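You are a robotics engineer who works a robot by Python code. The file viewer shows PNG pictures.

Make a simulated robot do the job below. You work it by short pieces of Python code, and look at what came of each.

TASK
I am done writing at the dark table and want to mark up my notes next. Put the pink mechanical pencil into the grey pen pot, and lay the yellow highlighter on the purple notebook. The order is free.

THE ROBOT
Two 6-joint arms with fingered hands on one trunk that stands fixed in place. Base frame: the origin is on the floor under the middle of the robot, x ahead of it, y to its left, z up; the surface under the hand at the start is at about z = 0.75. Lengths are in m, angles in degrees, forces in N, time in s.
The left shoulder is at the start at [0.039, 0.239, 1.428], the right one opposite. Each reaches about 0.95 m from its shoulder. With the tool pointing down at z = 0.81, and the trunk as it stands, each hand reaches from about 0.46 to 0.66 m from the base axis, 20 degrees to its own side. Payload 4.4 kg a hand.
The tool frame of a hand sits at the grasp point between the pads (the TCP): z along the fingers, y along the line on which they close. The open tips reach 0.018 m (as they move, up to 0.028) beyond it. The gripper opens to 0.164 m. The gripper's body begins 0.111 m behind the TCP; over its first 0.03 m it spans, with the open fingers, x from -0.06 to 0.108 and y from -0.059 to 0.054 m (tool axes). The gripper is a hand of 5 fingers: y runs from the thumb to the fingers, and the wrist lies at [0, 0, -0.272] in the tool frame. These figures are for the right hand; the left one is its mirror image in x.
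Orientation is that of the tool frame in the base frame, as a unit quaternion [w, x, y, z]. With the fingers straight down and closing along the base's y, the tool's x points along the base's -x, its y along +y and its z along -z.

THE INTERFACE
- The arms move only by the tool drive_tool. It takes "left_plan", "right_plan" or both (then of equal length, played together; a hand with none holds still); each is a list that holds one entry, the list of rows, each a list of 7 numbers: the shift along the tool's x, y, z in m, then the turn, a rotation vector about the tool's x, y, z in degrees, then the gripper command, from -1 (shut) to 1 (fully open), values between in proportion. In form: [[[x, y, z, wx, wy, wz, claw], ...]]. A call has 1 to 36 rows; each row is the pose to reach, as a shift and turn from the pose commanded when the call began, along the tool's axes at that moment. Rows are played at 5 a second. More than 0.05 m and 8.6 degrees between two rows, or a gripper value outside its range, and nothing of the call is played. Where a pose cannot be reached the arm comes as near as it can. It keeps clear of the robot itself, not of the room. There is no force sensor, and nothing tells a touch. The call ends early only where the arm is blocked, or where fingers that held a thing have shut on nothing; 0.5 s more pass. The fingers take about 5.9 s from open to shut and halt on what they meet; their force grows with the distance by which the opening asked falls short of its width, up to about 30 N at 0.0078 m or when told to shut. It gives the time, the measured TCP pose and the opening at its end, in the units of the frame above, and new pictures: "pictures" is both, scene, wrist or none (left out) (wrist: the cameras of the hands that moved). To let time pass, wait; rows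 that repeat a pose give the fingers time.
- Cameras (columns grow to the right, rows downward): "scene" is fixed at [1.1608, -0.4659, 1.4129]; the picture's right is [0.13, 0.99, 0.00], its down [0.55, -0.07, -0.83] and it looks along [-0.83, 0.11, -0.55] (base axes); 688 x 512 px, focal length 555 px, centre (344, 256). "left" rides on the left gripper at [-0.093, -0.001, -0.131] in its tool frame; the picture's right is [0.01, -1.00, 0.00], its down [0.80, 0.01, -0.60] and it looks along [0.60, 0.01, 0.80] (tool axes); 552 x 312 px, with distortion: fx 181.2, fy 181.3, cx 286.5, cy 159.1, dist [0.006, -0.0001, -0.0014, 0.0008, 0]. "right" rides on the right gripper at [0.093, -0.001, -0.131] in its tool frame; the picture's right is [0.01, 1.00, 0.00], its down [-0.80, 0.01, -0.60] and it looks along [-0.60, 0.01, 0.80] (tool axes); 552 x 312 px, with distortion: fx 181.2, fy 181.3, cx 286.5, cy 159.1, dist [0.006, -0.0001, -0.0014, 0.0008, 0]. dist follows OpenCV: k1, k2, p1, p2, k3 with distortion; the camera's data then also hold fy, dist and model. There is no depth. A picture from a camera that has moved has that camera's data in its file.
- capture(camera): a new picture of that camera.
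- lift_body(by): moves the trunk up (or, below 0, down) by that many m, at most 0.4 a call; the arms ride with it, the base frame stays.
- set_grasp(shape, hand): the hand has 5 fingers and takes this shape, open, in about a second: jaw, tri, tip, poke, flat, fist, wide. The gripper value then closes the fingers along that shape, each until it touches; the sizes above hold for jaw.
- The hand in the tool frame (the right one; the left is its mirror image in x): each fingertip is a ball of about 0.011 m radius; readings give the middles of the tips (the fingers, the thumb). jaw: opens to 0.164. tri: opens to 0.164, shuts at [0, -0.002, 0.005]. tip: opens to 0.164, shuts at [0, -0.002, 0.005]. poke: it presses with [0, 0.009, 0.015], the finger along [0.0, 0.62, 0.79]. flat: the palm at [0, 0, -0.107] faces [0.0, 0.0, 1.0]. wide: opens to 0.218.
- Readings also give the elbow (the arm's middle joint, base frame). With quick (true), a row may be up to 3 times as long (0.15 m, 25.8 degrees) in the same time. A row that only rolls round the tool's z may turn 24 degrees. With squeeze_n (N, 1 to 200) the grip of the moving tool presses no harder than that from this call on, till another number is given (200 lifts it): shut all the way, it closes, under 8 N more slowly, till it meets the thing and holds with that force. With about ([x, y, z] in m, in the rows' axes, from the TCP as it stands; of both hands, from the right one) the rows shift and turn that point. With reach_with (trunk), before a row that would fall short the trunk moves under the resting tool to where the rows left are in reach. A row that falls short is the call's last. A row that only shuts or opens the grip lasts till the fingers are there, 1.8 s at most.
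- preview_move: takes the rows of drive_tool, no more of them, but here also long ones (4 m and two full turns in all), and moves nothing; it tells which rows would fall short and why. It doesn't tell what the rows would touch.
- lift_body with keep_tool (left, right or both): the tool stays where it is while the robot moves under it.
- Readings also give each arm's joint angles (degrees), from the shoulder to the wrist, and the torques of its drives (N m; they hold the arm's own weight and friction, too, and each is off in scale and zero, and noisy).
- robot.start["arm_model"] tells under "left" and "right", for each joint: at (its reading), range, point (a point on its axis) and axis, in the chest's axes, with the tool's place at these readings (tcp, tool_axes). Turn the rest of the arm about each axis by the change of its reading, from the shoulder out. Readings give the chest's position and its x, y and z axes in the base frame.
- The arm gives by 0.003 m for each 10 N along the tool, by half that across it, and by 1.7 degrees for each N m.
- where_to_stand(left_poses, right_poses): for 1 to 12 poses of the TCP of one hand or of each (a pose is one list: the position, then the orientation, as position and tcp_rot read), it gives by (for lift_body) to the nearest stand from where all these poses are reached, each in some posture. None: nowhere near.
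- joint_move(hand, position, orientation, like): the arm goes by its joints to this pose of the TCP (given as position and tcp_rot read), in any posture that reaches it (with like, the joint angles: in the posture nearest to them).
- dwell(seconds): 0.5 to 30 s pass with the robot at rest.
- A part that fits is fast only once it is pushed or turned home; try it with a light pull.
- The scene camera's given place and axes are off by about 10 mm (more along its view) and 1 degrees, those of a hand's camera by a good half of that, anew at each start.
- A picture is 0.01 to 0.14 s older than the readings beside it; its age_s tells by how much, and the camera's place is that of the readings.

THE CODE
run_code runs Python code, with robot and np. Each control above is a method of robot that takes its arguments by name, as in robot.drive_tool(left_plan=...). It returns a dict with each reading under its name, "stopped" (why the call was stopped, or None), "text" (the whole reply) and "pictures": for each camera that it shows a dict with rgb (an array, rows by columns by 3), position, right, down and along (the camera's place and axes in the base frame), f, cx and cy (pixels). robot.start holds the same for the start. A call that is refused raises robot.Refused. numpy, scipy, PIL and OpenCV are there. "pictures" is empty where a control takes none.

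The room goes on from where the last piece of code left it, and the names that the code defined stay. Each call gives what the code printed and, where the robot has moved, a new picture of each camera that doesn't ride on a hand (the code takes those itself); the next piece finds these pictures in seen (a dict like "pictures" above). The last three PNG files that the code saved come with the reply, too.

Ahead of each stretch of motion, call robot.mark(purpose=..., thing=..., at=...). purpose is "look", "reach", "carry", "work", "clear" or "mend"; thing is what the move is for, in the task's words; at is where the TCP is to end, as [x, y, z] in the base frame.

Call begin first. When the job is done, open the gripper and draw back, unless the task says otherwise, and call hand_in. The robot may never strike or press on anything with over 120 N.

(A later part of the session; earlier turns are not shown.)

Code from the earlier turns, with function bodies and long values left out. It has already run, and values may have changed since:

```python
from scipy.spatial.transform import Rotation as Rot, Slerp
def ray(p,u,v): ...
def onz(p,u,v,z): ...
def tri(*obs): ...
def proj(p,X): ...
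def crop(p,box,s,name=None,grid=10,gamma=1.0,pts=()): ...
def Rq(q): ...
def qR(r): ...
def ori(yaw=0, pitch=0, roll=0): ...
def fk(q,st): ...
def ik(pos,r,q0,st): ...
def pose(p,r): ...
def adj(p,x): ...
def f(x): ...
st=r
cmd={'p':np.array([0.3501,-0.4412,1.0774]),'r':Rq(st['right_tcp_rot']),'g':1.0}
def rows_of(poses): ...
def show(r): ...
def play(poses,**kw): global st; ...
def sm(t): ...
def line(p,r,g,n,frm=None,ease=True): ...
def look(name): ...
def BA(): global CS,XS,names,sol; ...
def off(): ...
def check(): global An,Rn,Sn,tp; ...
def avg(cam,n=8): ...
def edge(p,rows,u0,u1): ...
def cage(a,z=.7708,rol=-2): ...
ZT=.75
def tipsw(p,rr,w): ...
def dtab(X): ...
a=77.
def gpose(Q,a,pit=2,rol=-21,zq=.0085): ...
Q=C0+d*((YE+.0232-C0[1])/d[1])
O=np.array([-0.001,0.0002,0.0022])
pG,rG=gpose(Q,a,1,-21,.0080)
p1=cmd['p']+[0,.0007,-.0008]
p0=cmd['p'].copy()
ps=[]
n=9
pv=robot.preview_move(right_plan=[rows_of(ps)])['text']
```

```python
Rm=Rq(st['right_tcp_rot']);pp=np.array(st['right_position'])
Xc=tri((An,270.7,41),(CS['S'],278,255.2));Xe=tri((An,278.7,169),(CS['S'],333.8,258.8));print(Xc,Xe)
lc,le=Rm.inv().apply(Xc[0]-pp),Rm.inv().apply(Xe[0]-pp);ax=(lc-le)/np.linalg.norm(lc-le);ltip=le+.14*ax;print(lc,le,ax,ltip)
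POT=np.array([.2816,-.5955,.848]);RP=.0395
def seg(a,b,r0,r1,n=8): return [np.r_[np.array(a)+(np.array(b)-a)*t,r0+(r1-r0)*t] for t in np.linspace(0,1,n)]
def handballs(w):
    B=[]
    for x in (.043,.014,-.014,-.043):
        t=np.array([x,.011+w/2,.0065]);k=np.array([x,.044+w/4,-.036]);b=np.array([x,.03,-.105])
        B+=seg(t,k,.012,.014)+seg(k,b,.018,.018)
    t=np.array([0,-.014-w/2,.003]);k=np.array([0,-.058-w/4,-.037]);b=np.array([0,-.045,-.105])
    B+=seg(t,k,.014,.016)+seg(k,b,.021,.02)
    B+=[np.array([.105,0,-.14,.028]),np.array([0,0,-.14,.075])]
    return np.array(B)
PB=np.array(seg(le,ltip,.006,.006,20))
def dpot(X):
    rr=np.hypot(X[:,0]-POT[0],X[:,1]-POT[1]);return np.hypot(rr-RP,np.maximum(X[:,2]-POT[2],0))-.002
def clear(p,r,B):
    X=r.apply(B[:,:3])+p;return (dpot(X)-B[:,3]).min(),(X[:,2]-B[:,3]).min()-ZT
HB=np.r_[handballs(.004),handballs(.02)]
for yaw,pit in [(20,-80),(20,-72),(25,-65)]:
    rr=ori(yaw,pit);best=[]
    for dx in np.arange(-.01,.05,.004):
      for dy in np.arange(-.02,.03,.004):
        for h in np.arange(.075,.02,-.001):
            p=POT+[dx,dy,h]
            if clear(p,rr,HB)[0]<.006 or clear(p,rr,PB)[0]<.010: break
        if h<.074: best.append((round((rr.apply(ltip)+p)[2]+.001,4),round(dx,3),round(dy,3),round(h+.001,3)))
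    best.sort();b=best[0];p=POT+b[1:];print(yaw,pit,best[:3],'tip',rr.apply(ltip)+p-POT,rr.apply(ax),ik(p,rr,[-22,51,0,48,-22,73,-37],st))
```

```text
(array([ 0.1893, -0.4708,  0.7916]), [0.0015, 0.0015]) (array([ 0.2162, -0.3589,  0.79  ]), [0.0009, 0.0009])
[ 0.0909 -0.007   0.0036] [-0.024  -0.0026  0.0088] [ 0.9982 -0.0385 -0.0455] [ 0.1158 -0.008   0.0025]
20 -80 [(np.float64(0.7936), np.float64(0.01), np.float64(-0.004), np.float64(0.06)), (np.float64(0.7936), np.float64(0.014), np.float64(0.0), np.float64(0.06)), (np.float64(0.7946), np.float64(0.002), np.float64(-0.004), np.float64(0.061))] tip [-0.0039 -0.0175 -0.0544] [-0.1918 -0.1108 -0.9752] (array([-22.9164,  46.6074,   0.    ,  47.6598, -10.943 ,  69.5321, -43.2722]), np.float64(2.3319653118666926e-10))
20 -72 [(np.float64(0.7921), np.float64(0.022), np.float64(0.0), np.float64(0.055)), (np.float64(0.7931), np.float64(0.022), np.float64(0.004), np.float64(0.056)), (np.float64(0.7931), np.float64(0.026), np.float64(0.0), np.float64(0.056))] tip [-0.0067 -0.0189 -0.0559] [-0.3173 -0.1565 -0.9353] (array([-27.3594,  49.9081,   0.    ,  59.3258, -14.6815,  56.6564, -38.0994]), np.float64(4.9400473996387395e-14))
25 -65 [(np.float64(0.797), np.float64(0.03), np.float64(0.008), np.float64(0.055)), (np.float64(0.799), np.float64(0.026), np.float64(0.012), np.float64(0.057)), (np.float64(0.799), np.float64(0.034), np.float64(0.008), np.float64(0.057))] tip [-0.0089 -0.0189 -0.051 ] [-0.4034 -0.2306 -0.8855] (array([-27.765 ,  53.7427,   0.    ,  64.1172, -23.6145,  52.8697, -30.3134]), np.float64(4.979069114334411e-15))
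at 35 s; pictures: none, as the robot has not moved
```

```python
rP=ori(20,-80);pIn=POT+[.014,.001,.060];pPre=pIn-rP.apply(ax)*.078
O=np.array([-.001,0,.003])
p0=cmd['p']+O;r0=cmd['r'];rv=(r0.inv()*rP).as_rotvec();print(np.degrees(np.linalg.norm(rv)))
n=24;ps=[];q=st['right_joint angles']
c1=p0+[0.01,-.07,.10];c2=pPre+[-.03,.05,.015]
for i in range(1,n+1):
    s=sm(i/n)
    p=(1-s)**3*p0+3*s*(1-s)**2*c1+3*s*s*(1-s)*c2+s**3*pPre;rr=r0*Rot.from_rotvec(rv*s)
    q,e=ik(p,rr,q,st);print(p.round(3),q.round(),round(e,4),np.round(clear(p,rr,HB),3),np.round(clear(p,rr,PB),3))
    ps.append((p-O,rr,-1))
print(robot.preview_move(right_plan=[rows_of(ps)])['text'])
```

```text
99.44871498159888
[ 0.21  -0.383  0.8  ] [ -16.   27.    0.  104. -147.  100.   18.] 0.0 [0.088 0.028] [0.091 0.036]
[ 0.211 -0.386  0.805] [ -17.   29.    0.  105. -145.   98.   19.] 0.0 [0.089 0.032] [0.09 0.04]
[ 0.212 -0.391  0.812] [ -18.   32.    0.  106. -141.   96.   21.] 0.0 [0.091 0.04 ] [0.088 0.044]
[ 0.213 -0.398  0.821] [ -20.   36.    0.  107. -135.   92.   23.] 0.0 [0.094 0.05 ] [0.085 0.049]
[ 0.215 -0.406  0.832] [ -22.   41.    0.  108. -129.   87.   25.] 0.0 [0.098 0.059] [0.082 0.055]
[ 0.218 -0.416  0.845] [ -25.   47.    0.  108. -122.   80.   27.] 0.0 [0.088 0.069] [0.078 0.062]
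[ 0.222 -0.427  0.859] [ -28.   53.    0.  109. -114.   72.   27.] 0.0 [0.079 0.081] [0.073 0.069]
[ 0.227 -0.439  0.875] [ -31.   59.    0.  108. -105.   62.   26.] 0.0 [0.073 0.093] [0.068 0.076]
[ 0.232 -0.451  0.89 ] [-35.  65.   0. 107. -95.  53.  22.] 0.0 [0.072 0.105] [0.061 0.084]
[ 0.239 -0.464  0.906] [-39.  70.   0. 105. -82.  45.  16.] 0.0 [0.077 0.117] [0.053 0.091]
[ 0.246 -0.478  0.921] [-42.  73.   0. 103. -68.  39.   6.] 0.0 [0.076 0.129] [0.045 0.098]
[ 0.253 -0.492  0.935] [-45.  75.   0. 100. -52.  35.  -6.] 0.0 [0.071 0.139] [0.037 0.104]
[ 0.261 -0.505  0.947] [-46.  75.   0.  97. -37.  35. -18.] 0.0 [0.069 0.149] [0.029 0.11 ]
[ 0.268 -0.518  0.958] [-47.  74.   0.  94. -26.  37. -27.] 0.0 [0.069 0.158] [0.023 0.114]
[ 0.276 -0.53   0.967] [-46.  72.   0.  91. -18.  40. -32.] 0.0 [0.07  0.165] [0.019 0.117]
[ 0.283 -0.541  0.974] [-45.  70.   0.  88. -13.  43. -36.] 0.0 [0.073 0.171] [0.019 0.119]
[ 0.289 -0.551  0.98 ] [-43.  67.   0.  85.  -9.  45. -39.] 0.0 [0.076 0.171] [0.022 0.12 ]
[ 0.295 -0.56   0.983] [-42.  65.   0.  82.  -6.  48. -40.] 0.0 [0.078 0.162] [0.028 0.12 ]
[ 0.299 -0.568  0.985] [-40.  62.   0.  79.  -4.  50. -41.] 0.0 [0.079 0.153] [0.033 0.119]
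[ 0.303 -0.574  0.986] [-38.  60.   0.  77.  -2.  52. -42.] 0.0 [0.08  0.145] [0.038 0.118]
[ 0.307 -0.579  0.985] [-37.  58.   0.  75.  -1.  54. -43.] 0.0 [0.08  0.138] [0.033 0.116]
[ 0.309 -0.583  0.985] [-36.  57.   0.  73.  -0.  55. -43.] 0.0 [0.078 0.132] [0.028 0.115]
[ 0.31  -0.585  0.984] [-35.  56.   0.  72.   0.  56. -43.] 0.0 [0.075 0.128] [0.025 0.114]
[ 0.311 -0.586  0.984] [-35.  56.   0.  72.   0.  56. -43.] 0.0 [0.073 0.127] [0.024 0.114]
every row is in reach
right fingertips at the last pose, as now bent (base frame): [[0.305, -0.574, 0.94], [0.31, -0.572, 0.969], [0.314, -0.57, 0.997], [0.319, -0.568, 1.025], [0.319, -0.6, 0.983]]
at 35 s; pictures: scene
```

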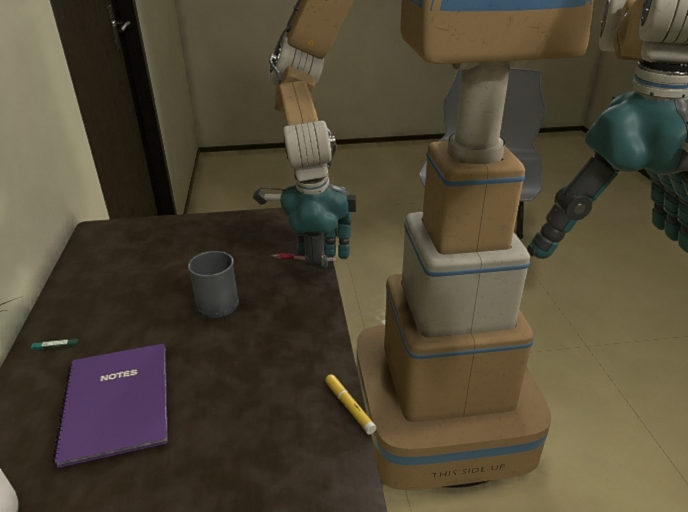

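```python
robot.mark(purpose='carry',thing='pink mechanical pencil',at=list(map(float,pIn)))
r=play(ps)
def check2():
    check()
    Rm=Rq(st['right_tcp_rot']);tipw=Rm.apply(ltip)+st['right_position'];print('tip-POT',tipw-POT)
    rim=[POT+[RP*np.cos(t),RP*np.sin(t),0] for t in np.linspace(0,6.28,13)]
    crop(Sn,(130,150,290,330),6,'c.png',gamma=.7,pts=[proj(CS['S'],x) for x in rim+[tipw]])
check2()
```

```text
stopped None
time_s 40.4
right_position [0.3081, -0.5857, 0.9839]
right_tcp_rot [0.635, -0.133, 0.753, 0.112]
right_opening 0.0014
right_fingertips [[0.0423, 0.0119, 0.005], [0.0139, 0.0124, 0.0061], [-0.0135, 0.0119, 0.0051], [-0.0434, 0.0115, 0.0063], [-0.0002, -0.017, 0.0041]]
right_joint angles [-37.0, 56.1, 0.0, 73.7, 2.4, 55.4, -45.2]
right_joint torques [-0.33, 17.84, 0.54, 3.66, 1.18, 1.68, -0.31]
right_elbow [-0.1351, -0.5207, 1.2578]
chest position [0.0055, -0.0072, 1.4152]
tips [[0.3019, -0.5753, 0.9414], [0.3073, -0.5728, 0.9692], [0.3109, -0.572, 0.9963], [0.3169, -0.5703, 1.0256], [0.3177, -0.6003, 0.9834]]
err [-0.0035  0.0002  0.0028] [-0.02 -0.28 -0.02]
tip-POT [ 0.0132 -0.0036  0.0214]
at 40 s; pictures: scene, a.png, b.png, c.png
```

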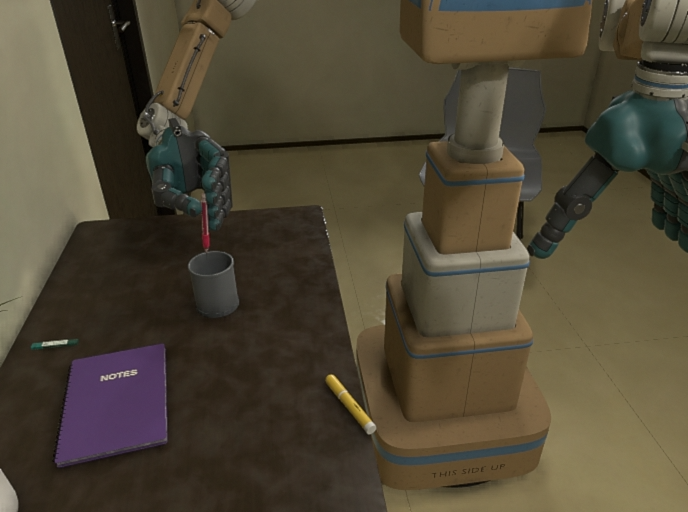

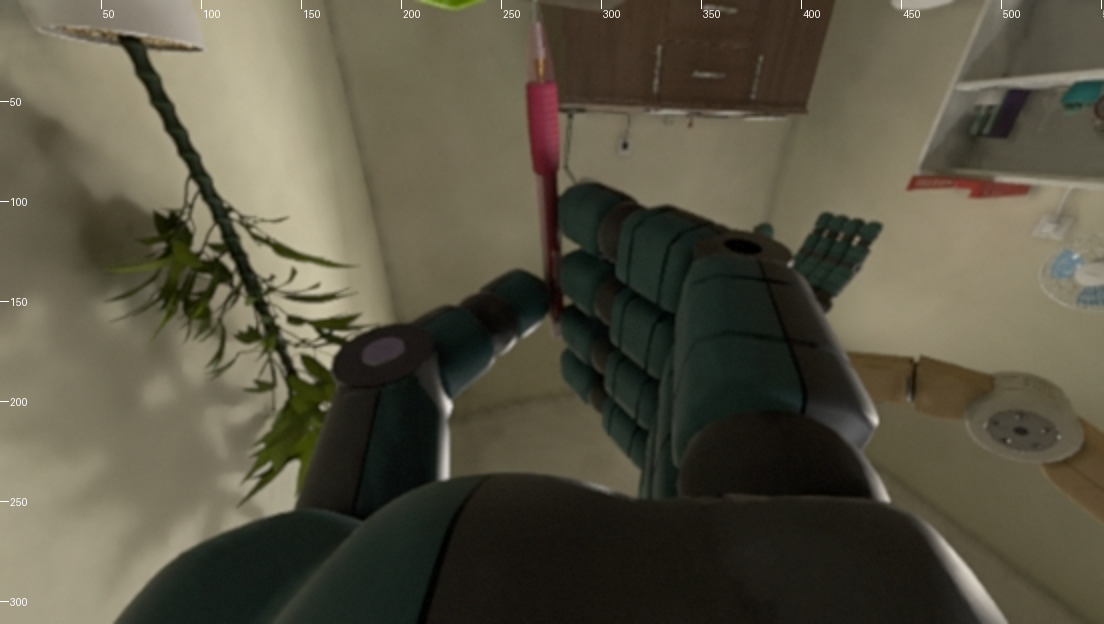

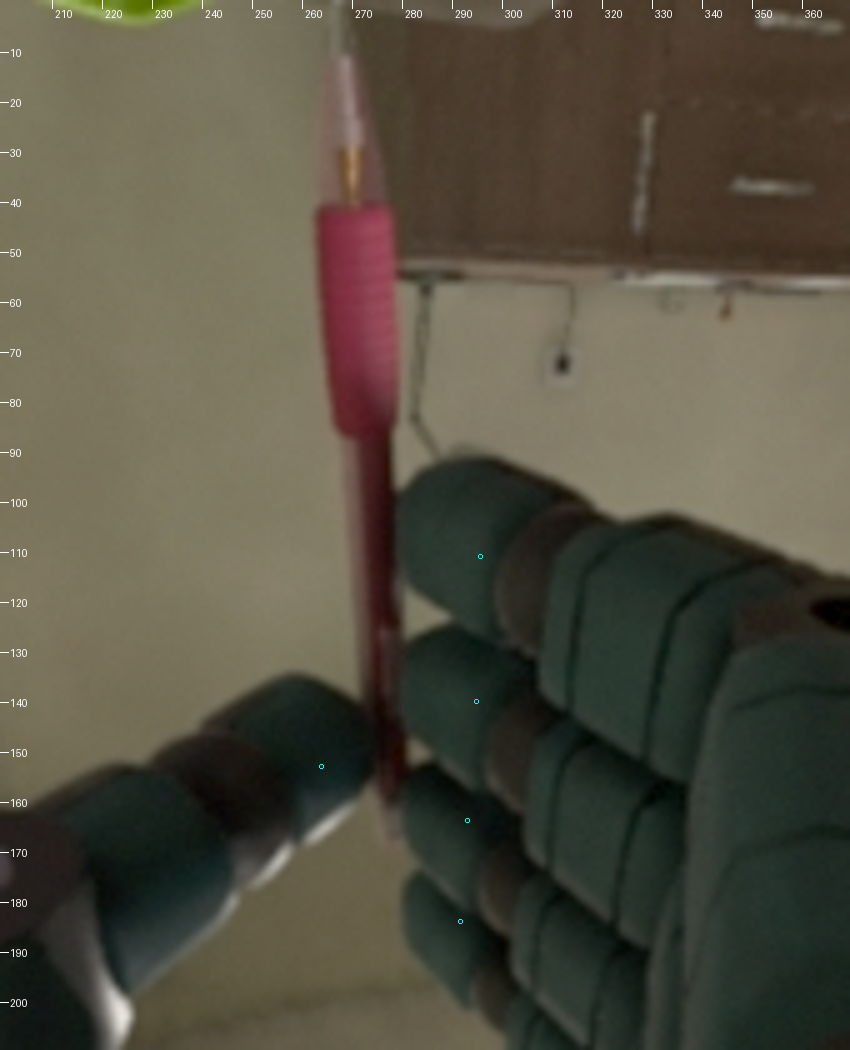

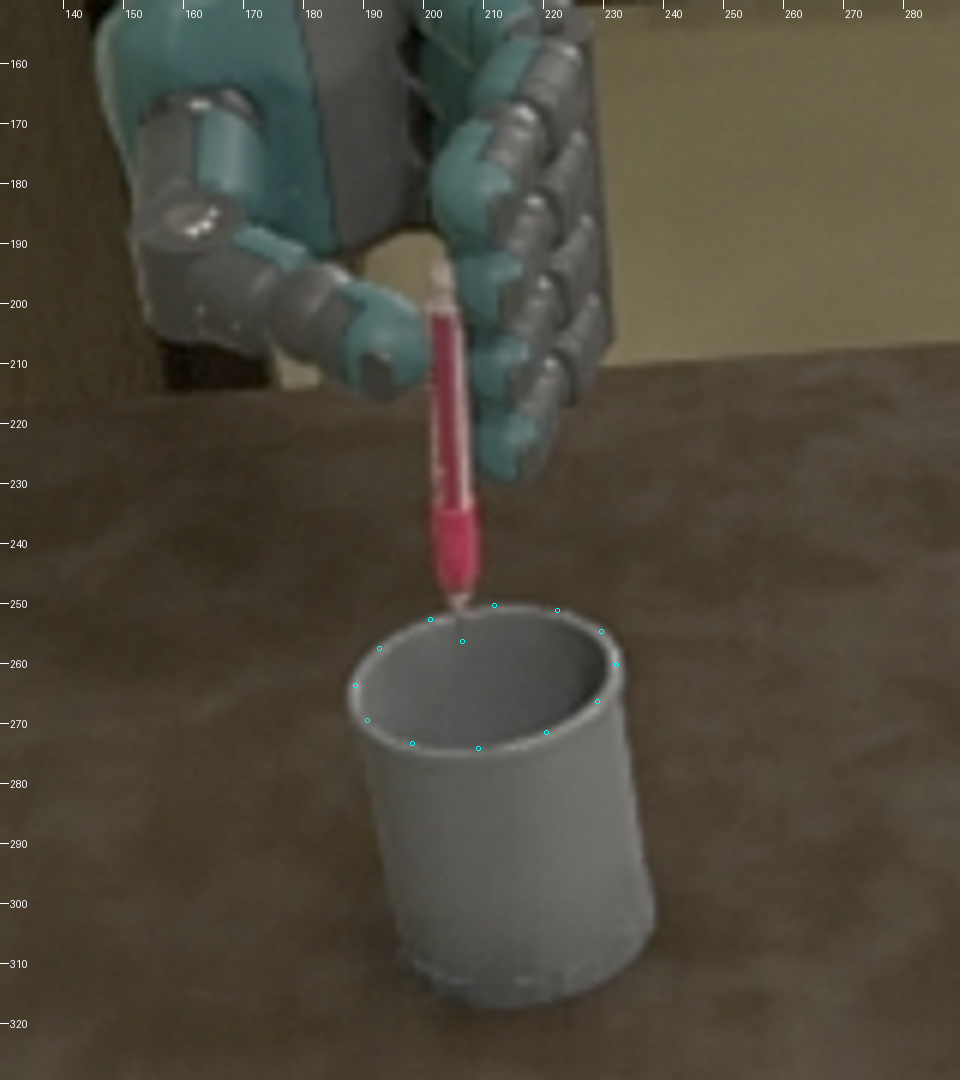

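```python
O=np.array([-.003,0,.003])
r=play(line(pIn-O+[0,.002,-.001],rP,-1,8));check2()
```

```text
stopped None
time_s 42.3
right_position [0.2976, -0.5914, 0.9059]
right_tcp_rot [0.636, -0.133, 0.752, 0.112]
right_opening 0.0014
right_fingertips [[0.0423, 0.0119, 0.005], [0.0139, 0.0124, 0.0061], [-0.0135, 0.0119, 0.0051], [-0.0434, 0.0115, 0.0063], [-0.0002, -0.017, 0.0041]]
right_joint angles [-25.2, 46.4, 0.0, 52.4, -9.7, 67.0, -44.4]
right_joint torques [0.92, 19.71, 0.33, 3.11, 1.26, 1.67, -0.24]
right_elbow [-0.0917, -0.4939, 1.1894]
chest position [0.0057, -0.007, 1.4152]
tips [[0.2916, -0.581, 0.8633], [0.2968, -0.5785, 0.8912], [0.3004, -0.5777, 0.9184], [0.3063, -0.576, 0.9476], [0.3073, -0.606, 0.9054]]
err [-0.001   0.0011  0.0019] [-0.02 -0.44 -0.05]
tip-POT [ 0.003  -0.0092 -0.0567]
at 42 s; pictures: scene, a.png, b.png, c.png
```

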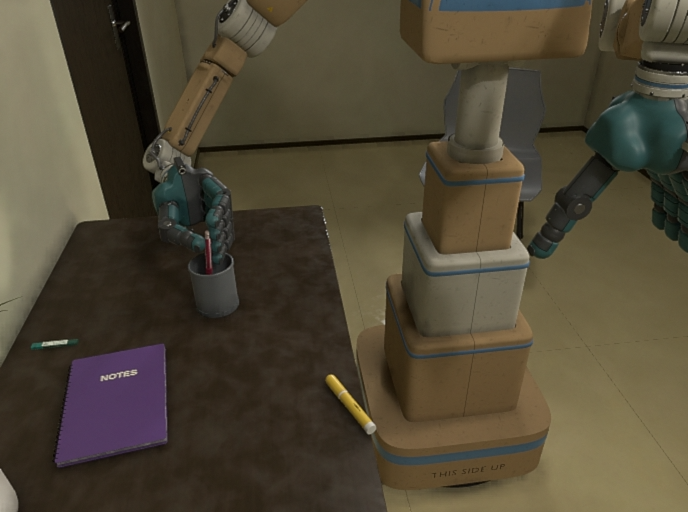

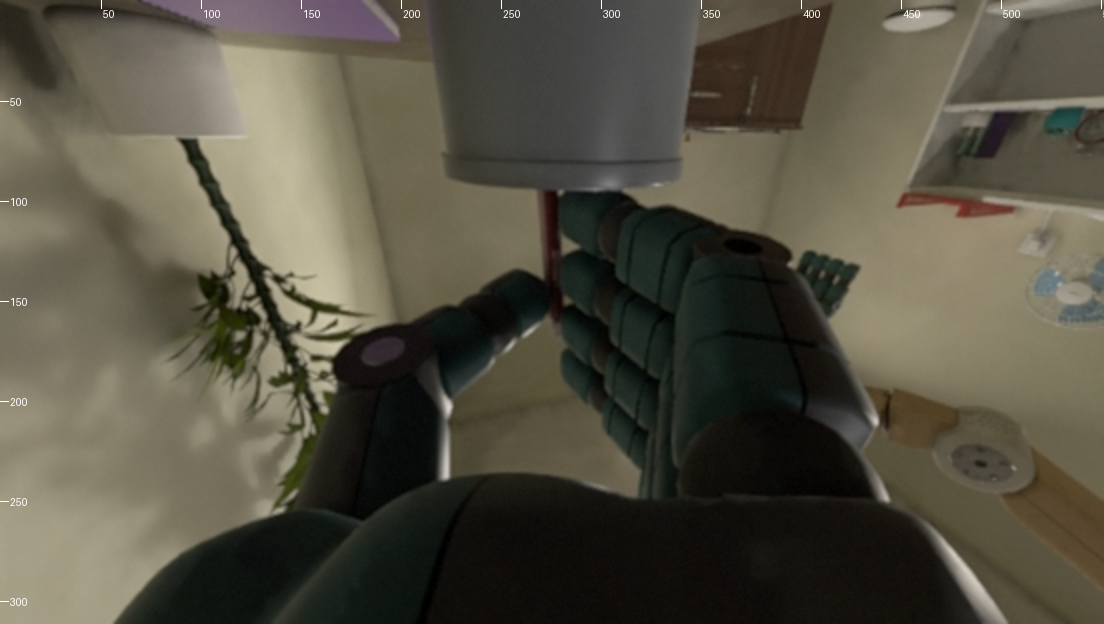

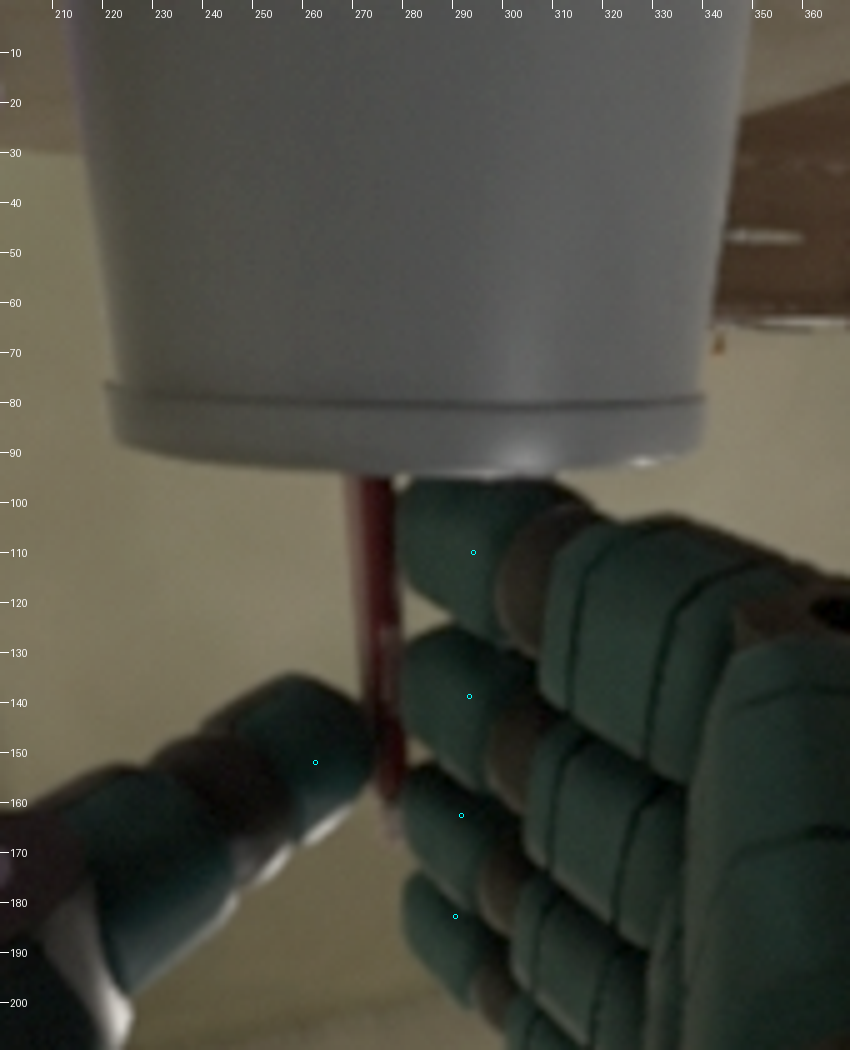

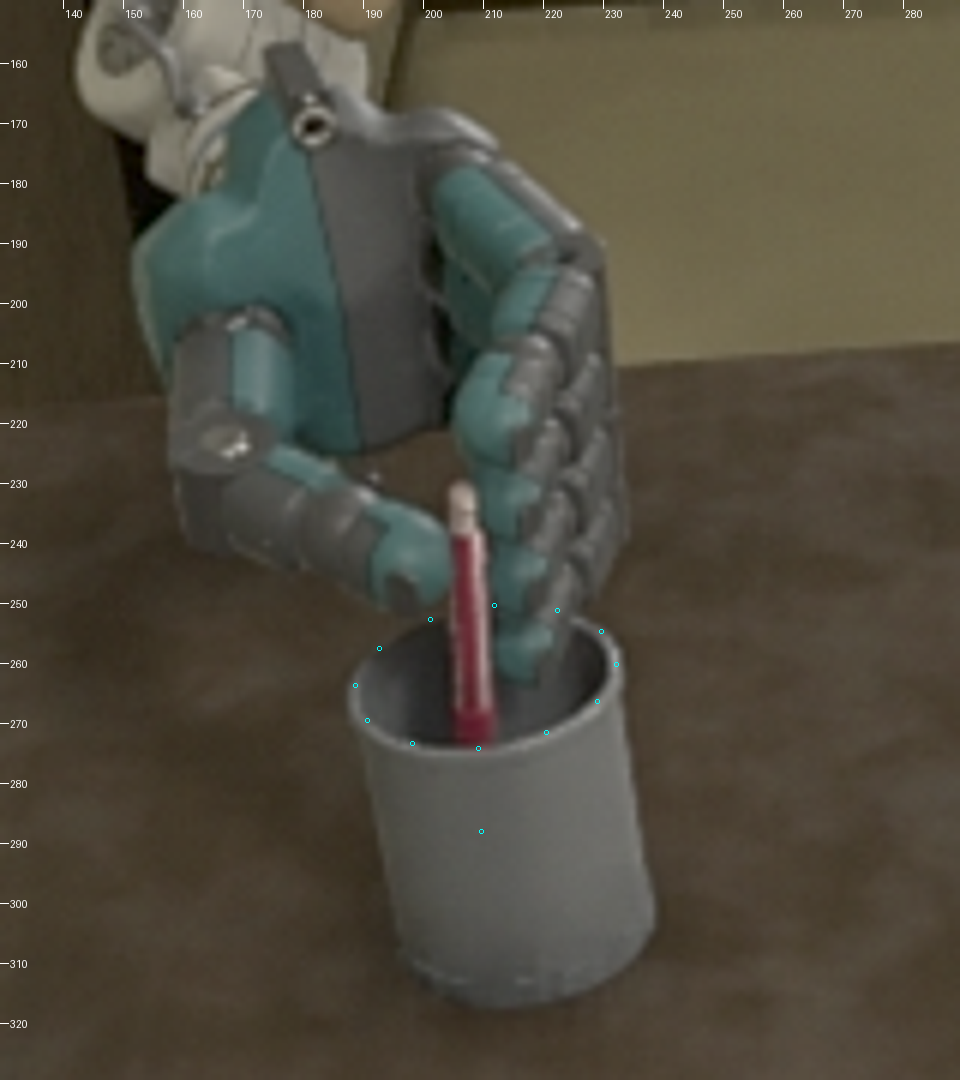

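```python
robot.mark(purpose='clear',thing='pink mechanical pencil',at=[0.298,-0.591,0.93])
p0=cmd['p'].copy()
r=play([(p0,rP,-.93),(p0,rP,-.87),(p0,rP,-.81),(p0+[0,0,.002],rP,-.75),(p0+[0,0,.008],rP,-.69),(p0+[0,0,.017],rP,-.63),(p0+[0,0,.024],rP,-.6)]);check2()
```

```text
stopped None
time_s 45.0
right_position [0.297, -0.5908, 0.9308]
right_tcp_rot [0.634, -0.133, 0.753, 0.112]
right_opening 0.0303
right_fingertips [[0.0431, 0.0279, 0.0071], [0.0137, 0.0267, 0.0067], [-0.0146, 0.0272, 0.0075], [-0.0432, 0.027, 0.0073], [0.0001, -0.03, 0.0045]]
right_joint angles [-29.5, 49.2, 0.0, 59.8, -6.4, 63.1, -44.0]
right_joint torques [0.81, 18.33, 0.34, 2.75, 1.39, 1.79, -0.22]
right_elbow [-0.1109, -0.5012, 1.2093]
chest position [0.0055, -0.0069, 1.4152]
tips [[0.2871, -0.5647, 0.8871], [0.2919, -0.5643, 0.9162], [0.297, -0.5619, 0.9439], [0.3014, -0.5604, 0.9721], [0.3114, -0.6175, 0.9299]]
err [-0.0016  0.0017  0.0028] [-0.03 -0.19 -0.  ]
tip-POT [ 0.0019 -0.0087 -0.0317]
at 45 s; pictures: scene, a.png, b.png, c.png
```

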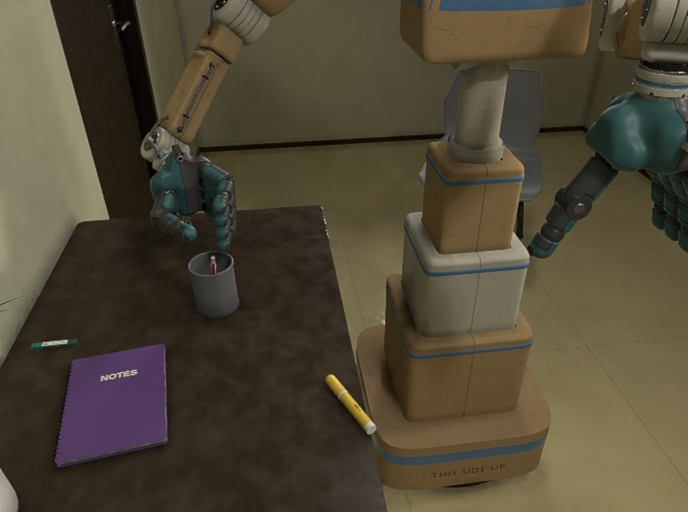

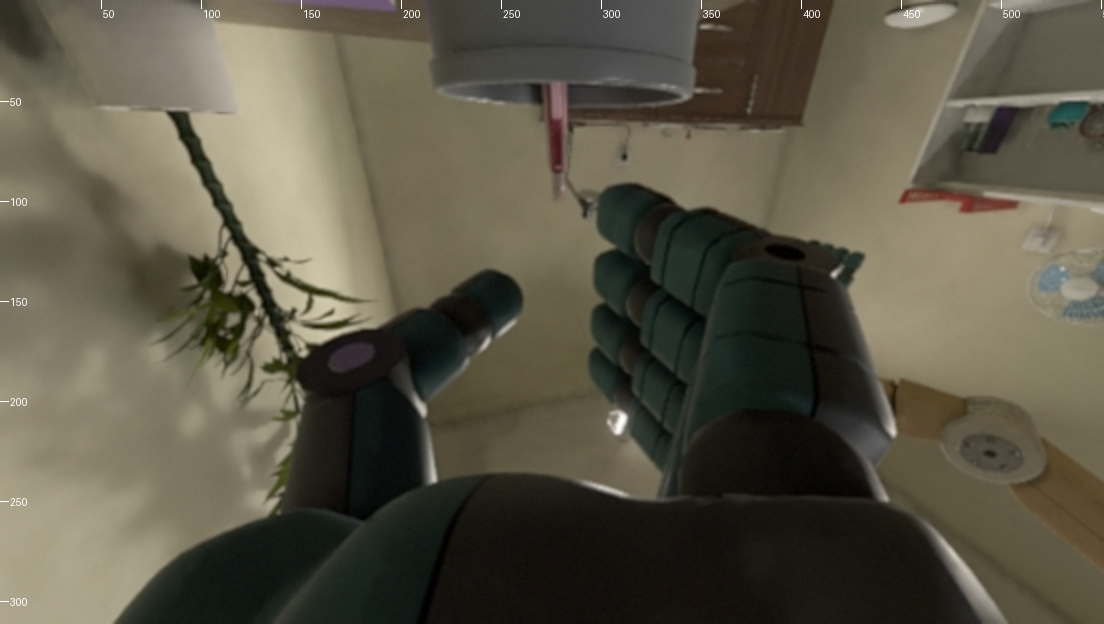

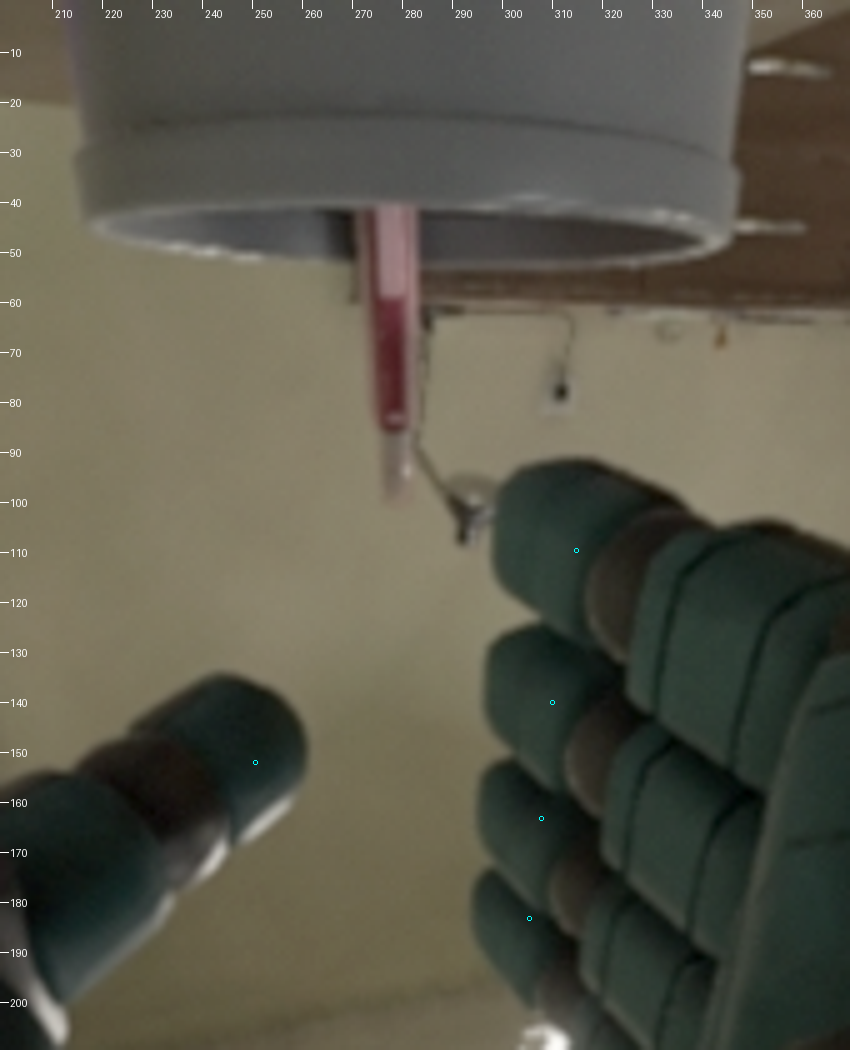

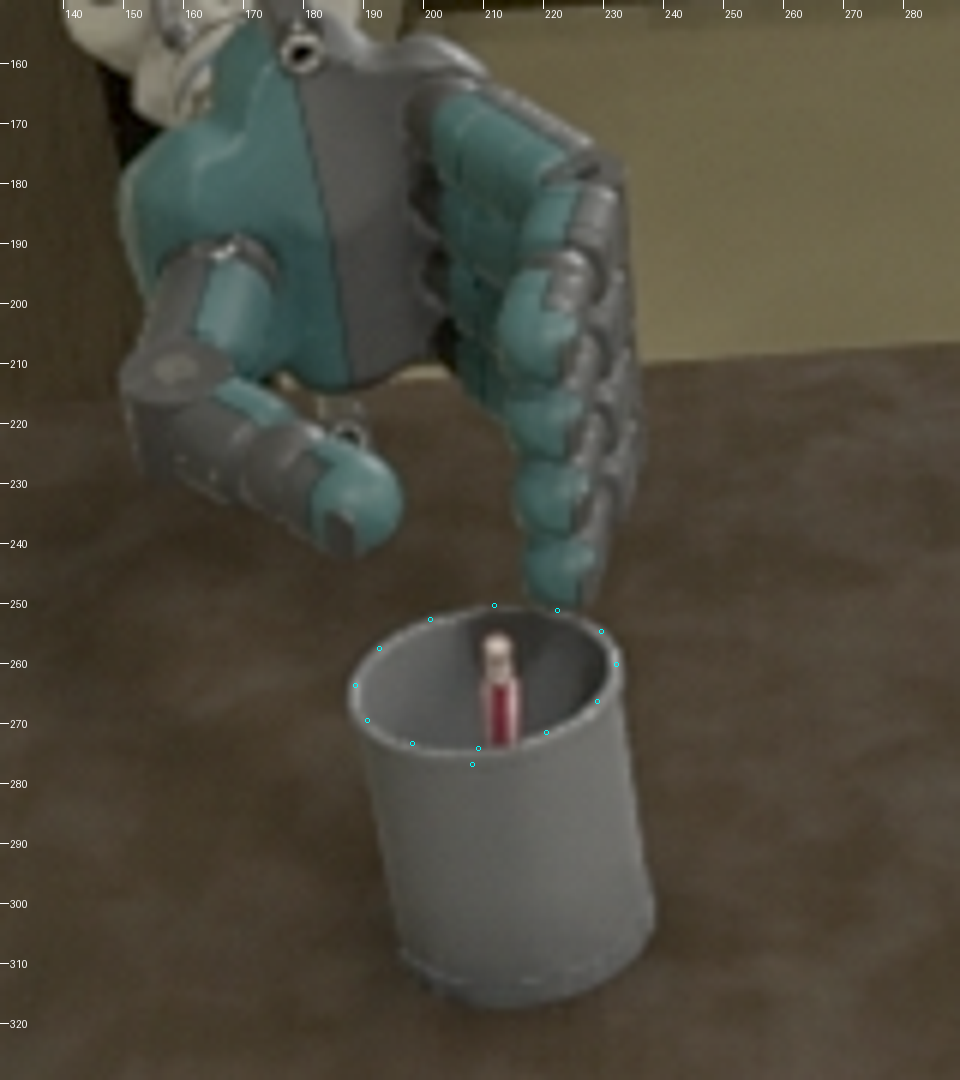

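```python
HL=np.array([.5705,-.3785,.759]);aH=23.2
for dz in (0,-.05,-.1,-.15,-.2,-.25,-.3,-.35,-.4):
    s2=dict(st);s2['chest position']=list(np.array(st['chest position'])+[0,0,dz])
    q,e=ik([.5705,-.3785,.77],ori(aH,0,-1.5),[20,30,0,60,-150,90,60],s2)
    q2,e2=ik([.485,-.722,.78],ori(15,-2,1),[50,60,0,20,-120,90,100],s2)
    q3,e3=ik([.5,-.73,.78],ori(15,-4,3),[50,60,0,20,-120,90,100],s2)
    print(dz,q.round(),round(e,3),fk(q,s2)[2][3].round(2),'|',q2.round(),round(e2,3),fk(q2,s2)[2][3].round(2),'|',round(e3,3))
print(robot.where_to_stand(right_poses=[pose([.5705,-.3785,.77],ori(aH,0,-1.5)),pose([.485,-.722,.78],ori(15,-2,1))])['text'])
print([np.linalg.norm(onz(CS['S'],*a_,.758)-onz(CS['S'],*b_,.758)) for a_,b_ in [((363.5,428),(375.5,425)),((337.3,396.5),(347.5,391.5))]])
```

```text
0 [  41.   19.    0.   26. -158.   69.   57.] 0.0 [ 0.29 -0.33  1.19] | [  36.   44.    0.   10. -136.   55.   32.] 0.053 [ 0.24 -0.47  1.24] | 0.056
-0.05 [  35.   21.    0.   46. -158.   83.   61.] 0.0 [ 0.26 -0.34  1.12] | [  39.   47.    0.   10. -136.   61.   32.] 0.034 [ 0.25 -0.47  1.21] | 0.037
-0.1 [  33.   23.    0.   57. -157.   92.   64.] 0.0 [ 0.25 -0.36  1.06] | [  42.   49.    0.   10. -137.   67.   31.] 0.017 [ 0.25 -0.48  1.18] | 0.02
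-0.15 [  33.   25.    0.   65. -155.  100.   66.] 0.0 [ 0.25 -0.37  1.02] | [  46.   52.    0.   10. -139.   73.   31.] 0.003 [ 0.26 -0.49  1.16] | 0.006
-0.2 [  34.   27.    0.   71. -152.  106.   69.] 0.0 [ 0.25 -0.38  0.98] | [  38.   56.    0.   29. -135.   84.   39.] 0.0 [ 0.23 -0.51  1.1 ] | 0.0
-0.25 [  36.   29.    0.   75. -149.  113.   71.] 0.0 [ 0.26 -0.39  0.94] | [  36.   59.    0.   38. -132.   91.   43.] 0.0 [ 0.21 -0.53  1.05] | 0.0
-0.3 [  39.   33.    0.   78. -145.  115.   73.] 0.016 [ 0.27 -0.4   0.91] | [  37.   62.    0.   43. -130.   97.   45.] 0.0 [ 0.21 -0.54  1.02] | 0.0
-0.35 [  40.   37.    0.   80. -138.  115.   75.] 0.041 [ 0.27 -0.43  0.88] | [  40.   65.    0.   45. -129.  102.   46.] 0.0 [ 0.21 -0.54  0.99] | 0.0
-0.4 [  40.   42.    0.   85. -129.  115.   79.] 0.062 [ 0.26 -0.45  0.85] | [  44.   67.    0.   45. -130.  106.   46.] 0.0 [ 0.21 -0.54  0.97] | 0.0
by: None
[np.float64(0.01873050412628801), np.float64(0.019043512127775608)]
at 45 s; pictures: scene
```

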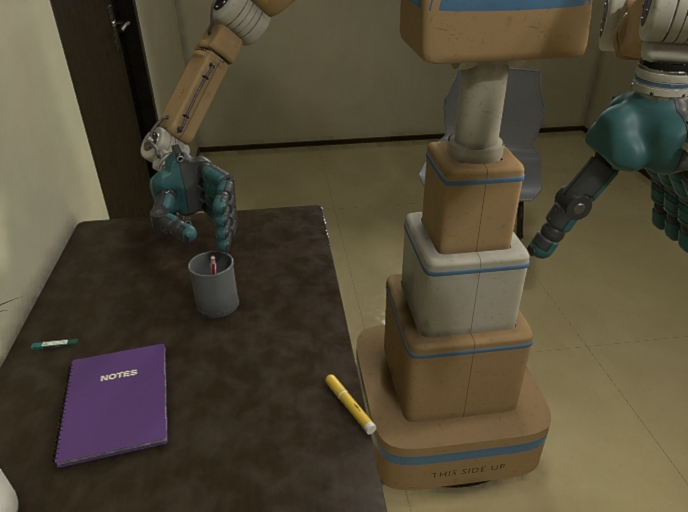

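```python
O=np.array([-.001,0.0005,.003])
PEN=np.array(seg([.30,-.59,.82],[.338,-.577,.888],.006,.006))
def clearpen(p,r,B):
    X=r.apply(B[:,:3])+p;return (np.linalg.norm(X[:,None]-PEN[None,:,:3],axis=2).min(1)-B[:,3]).min()-.006
HB=handballs(.04)
p0=cmd['p']+O;r0=cmd['r'];r1=ori(aH,-5,-1.5);p1=np.array([.567,-.379,1.02]);rv=(r0.inv()*r1).as_rotvec()
n=22;ps=[];q=st['right_joint angles'];g0=cmd['g'];g1=.042/.082-1
c1=p0+[0.0,.005,.09];c2=p1+[-.13,-.13,0]
for i in range(1,n+1):
    s=sm(i/n)
    p=(1-s)**3*p0+3*s*(1-s)**2*c1+3*s*s*(1-s)*c2+s**3*p1;rr=r0*Rot.from_rotvec(rv*s)*Rot.from_euler('x',-10*np.sin(np.pi*s),degrees=True)
    q,e=ik(p,rr,q,st);print(p.round(3),q.round(),round(e,4),np.round(clear(p,rr,HB),3),clearpen(p,rr,HB).round(3))
    ps.append((p-O,rr,g0+(g1-g0)*min(1,i/4)))
print(robot.preview_move(right_plan=[rows_of(ps)])['text'])
```

```text
[ 0.298 -0.592  0.933] [-28.  50.   0.  59.  -8.  63. -42.] 0.0 [0.028 0.077] 0.032
[ 0.298 -0.592  0.937] [-30.  51.   0.  61.  -8.  61. -41.] 0.0 [0.032 0.085] 0.034
[ 0.299 -0.591  0.944] [-31.  53.   0.  65.  -8.  59. -40.] 0.0 [0.039 0.097] 0.038
[ 0.301 -0.589  0.953] [-33.  56.   0.  69.  -9.  56. -37.] 0.0 [0.048 0.114] 0.043
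[ 0.304 -0.586  0.962] [-35.  59.   0.  73. -10.  52. -34.] 0.0 [0.058 0.133] 0.047
[ 0.311 -0.582  0.972] [-37.  64.   0.  77. -11.  48. -30.] 0.0 [0.069 0.154] 0.052
[ 0.32  -0.576  0.981] [-38.  68.   0.  81. -14.  45. -24.] 0.0 [0.08  0.176] 0.057
[ 0.331 -0.568  0.99 ] [-39.  73.   0.  85. -17.  41. -17.] 0.0 [0.091 0.191] 0.063
[ 0.346 -0.558  0.998] [-38.  77.   0.  89. -24.  38.  -7.] 0.0 [0.103 0.201] 0.07
[ 0.364 -0.546  1.004] [-35.  80.   0.  92. -35.  36.   7.] 0.0 [0.117 0.21 ] 0.08
[ 0.384 -0.532  1.009] [-31.  80.   0.  94. -50.  37.  25.] 0.0 [0.131 0.218] 0.093
[ 0.405 -0.517  1.013] [-23.  79.   0.  96. -68.  43.  44.] 0.0 [0.149 0.224] 0.109
[ 0.428 -0.5    1.016] [-15.  74.   0.  98. -83.  53.  58.] 0.0 [0.168 0.23 ] 0.129
[ 0.451 -0.482  1.018] [ -5.  68.   0.  98. -95.  65.  67.] 0.0 [0.189 0.234] 0.151
[ 0.474 -0.463  1.019] [   3.   61.    0.   97. -105.   77.   72.] 0.0 [0.212 0.238] 0.174
[ 0.496 -0.445  1.02 ] [  11.   53.    0.   95. -114.   87.   75.] 0.0 [0.234 0.241] 0.197
[ 0.516 -0.428  1.02 ] [  17.   47.    0.   93. -123.   95.   76.] 0.0 [0.256 0.243] 0.22
[ 0.533 -0.412  1.02 ] [  23.   42.    0.   90. -130.  101.   76.] 0.0 [0.275 0.245] 0.24
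[ 0.547 -0.398  1.02 ] [  27.   37.    0.   87. -136.  105.   75.] 0.0 [0.292 0.247] 0.258
[ 0.558 -0.388  1.02 ] [  30.   34.    0.   84. -141.  108.   74.] 0.0 [0.305 0.248] 0.272
[ 0.565 -0.381  1.02 ] [  32.   32.    0.   82. -144.  109.   73.] 0.0 [0.314 0.248] 0.28
[ 0.567 -0.379  1.02 ] [  32.   32.    0.   81. -145.  109.   73.] 0.0 [0.316 0.249] 0.283
every row is in reach
right fingertips at the last pose, as now bent (base frame): [[0.517, -0.371, 1.011], [0.543, -0.36, 1.013], [0.569, -0.349, 1.016], [0.595, -0.337, 1.018], [0.578, -0.407, 1.016]]
at 45 s; pictures: scene
```

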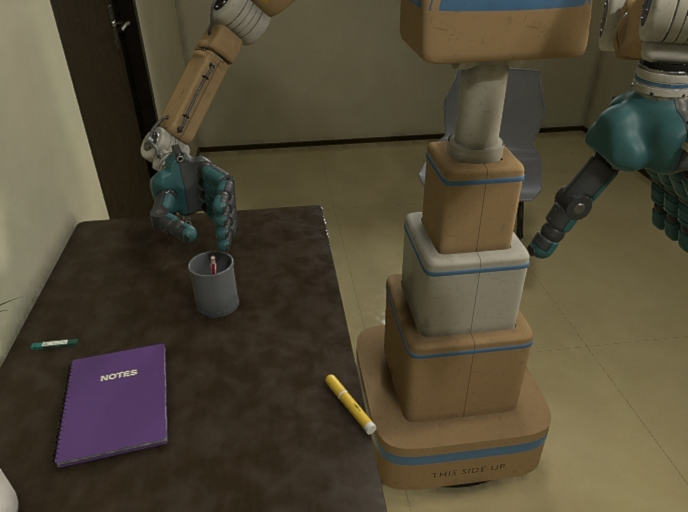

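```python
robot.mark(purpose='reach',thing='yellow highlighter',at=[.5705,-.378,.771])
r=play(ps)
assert r['stopped'] is None and abs(r['right_position'][2]-1.02)<.008
R3=look('R3');before=st;Ob=off()
r=robot.lift_body(by=-0.21);st=r;print(r['text'])
cmd['p']=np.array(r['right_position'])-Ob
show(r);check()
```

```text
stopped None
time_s 49.9
right_position [0.5666, -0.3794, 1.0197]
right_tcp_rot [0.041, -0.202, 0.978, 0.021]
right_opening 0.04
right_fingertips [[0.0431, 0.0321, 0.0076], [0.0143, 0.0313, 0.0065], [-0.0144, 0.0318, 0.0074], [-0.043, 0.0317, 0.007], [-0.0006, -0.0354, 0.0041]]
right_joint angles [30.8, 32.2, 0.0, 85.2, -143.9, 110.5, 74.7]
right_joint torques [23.21, 11.48, 0.51, 7.33, -0.11, -0.32, -0.32]
right_elbow [0.2326, -0.4095, 1.182]
chest position [0.0093, -0.0054, 1.4154]
tips [[0.515, -0.3665, 1.0091], [0.5416, -0.3559, 1.0127], [0.5677, -0.3441, 1.0144], [0.5939, -0.333, 1.0173], [0.5815, -0.4114, 1.0148]]
err [-0.0014  0.0001  0.0027] [ 0.08 -0.09 -0.08]
time_s: 52.9
left_position: [0.6127, -0.0436, 0.8406]
left_tcp_rot: [0.0, -0.001, 1.0, 0.0]
left_opening: 0.1638
left_shape: jaw
left_fingertips: [[-0.0423, 0.093, 0.006], [-0.0139, 0.0935, 0.0059], [0.014, 0.0924, 0.0057], [0.0435, 0.0933, 0.0065], [0.0003, -0.0971, 0.003]]
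left_joint angles: [60.6, -13.8, 0.0, 55.1, -0.2, -109.5, 116.7]
left_joint torques: [27.83, -0.99, 2.15, 10.98, -0.26, 0.12, 0.11]
left_elbow: [0.3228, 0.1011, 1.0356]
right_position: [0.5656, -0.3792, 0.8124]
right_tcp_rot: [0.042, -0.202, 0.978, 0.021]
right_opening: 0.04
right_shape: tri
right_fingertips: [[0.0431, 0.0321, 0.0076], [0.0143, 0.0313, 0.0065], [-0.0144, 0.0318, 0.0074], [-0.043, 0.0317, 0.007], [-0.0006, -0.0354, 0.0041]]
right_joint angles: [31.2, 33.5, 0.0, 87.3, -142.4, 110.7, 75.9]
right_joint torques: [22.27, 11.69, 0.04, 6.8, -0.19, -0.4, -0.37]
right_elbow: [0.2352, -0.4172, 0.9696]
trunk travel left (down, up): [-0.459, 0.283]
chest position: [0.0167, -0.0044, 1.2071]
chest axes: [[0.9993, 0.0001, -0.0385], [0.0, 1.0, 0.003], [0.0385, -0.003, 0.9993]]
stopped None
time_s 52.9
right_position [0.5656, -0.3792, 0.8124]
right_tcp_rot [0.042, -0.202, 0.978, 0.021]
right_opening 0.04
right_fingertips [[0.0431, 0.0321, 0.0076], [0.0143, 0.0313, 0.0065], [-0.0144, 0.0318, 0.0074], [-0.043, 0.0317, 0.007], [-0.0006, -0.0354, 0.0041]]
right_joint angles [31.2, 33.5, 0.0, 87.3, -142.4, 110.7, 75.9]
right_joint torques [22.27, 11.69, 0.04, 6.8, -0.19, -0.4, -0.37]
right_elbow [0.2352, -0.4172, 0.9696]
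chest position [0.0167, -0.0044, 1.2071]
tips [[0.514, -0.3663, 0.8017], [0.5406, -0.3557, 0.8054], [0.5667, -0.3439, 0.8071], [0.5929, -0.3328, 0.8101], [0.5805, -0.4112, 0.8075]]
err [-0.0014  0.0001  0.0027] [ 0.11 -0.2  -0.08]
at 53 s; pictures: scene, a.png, b.png, c.png
```

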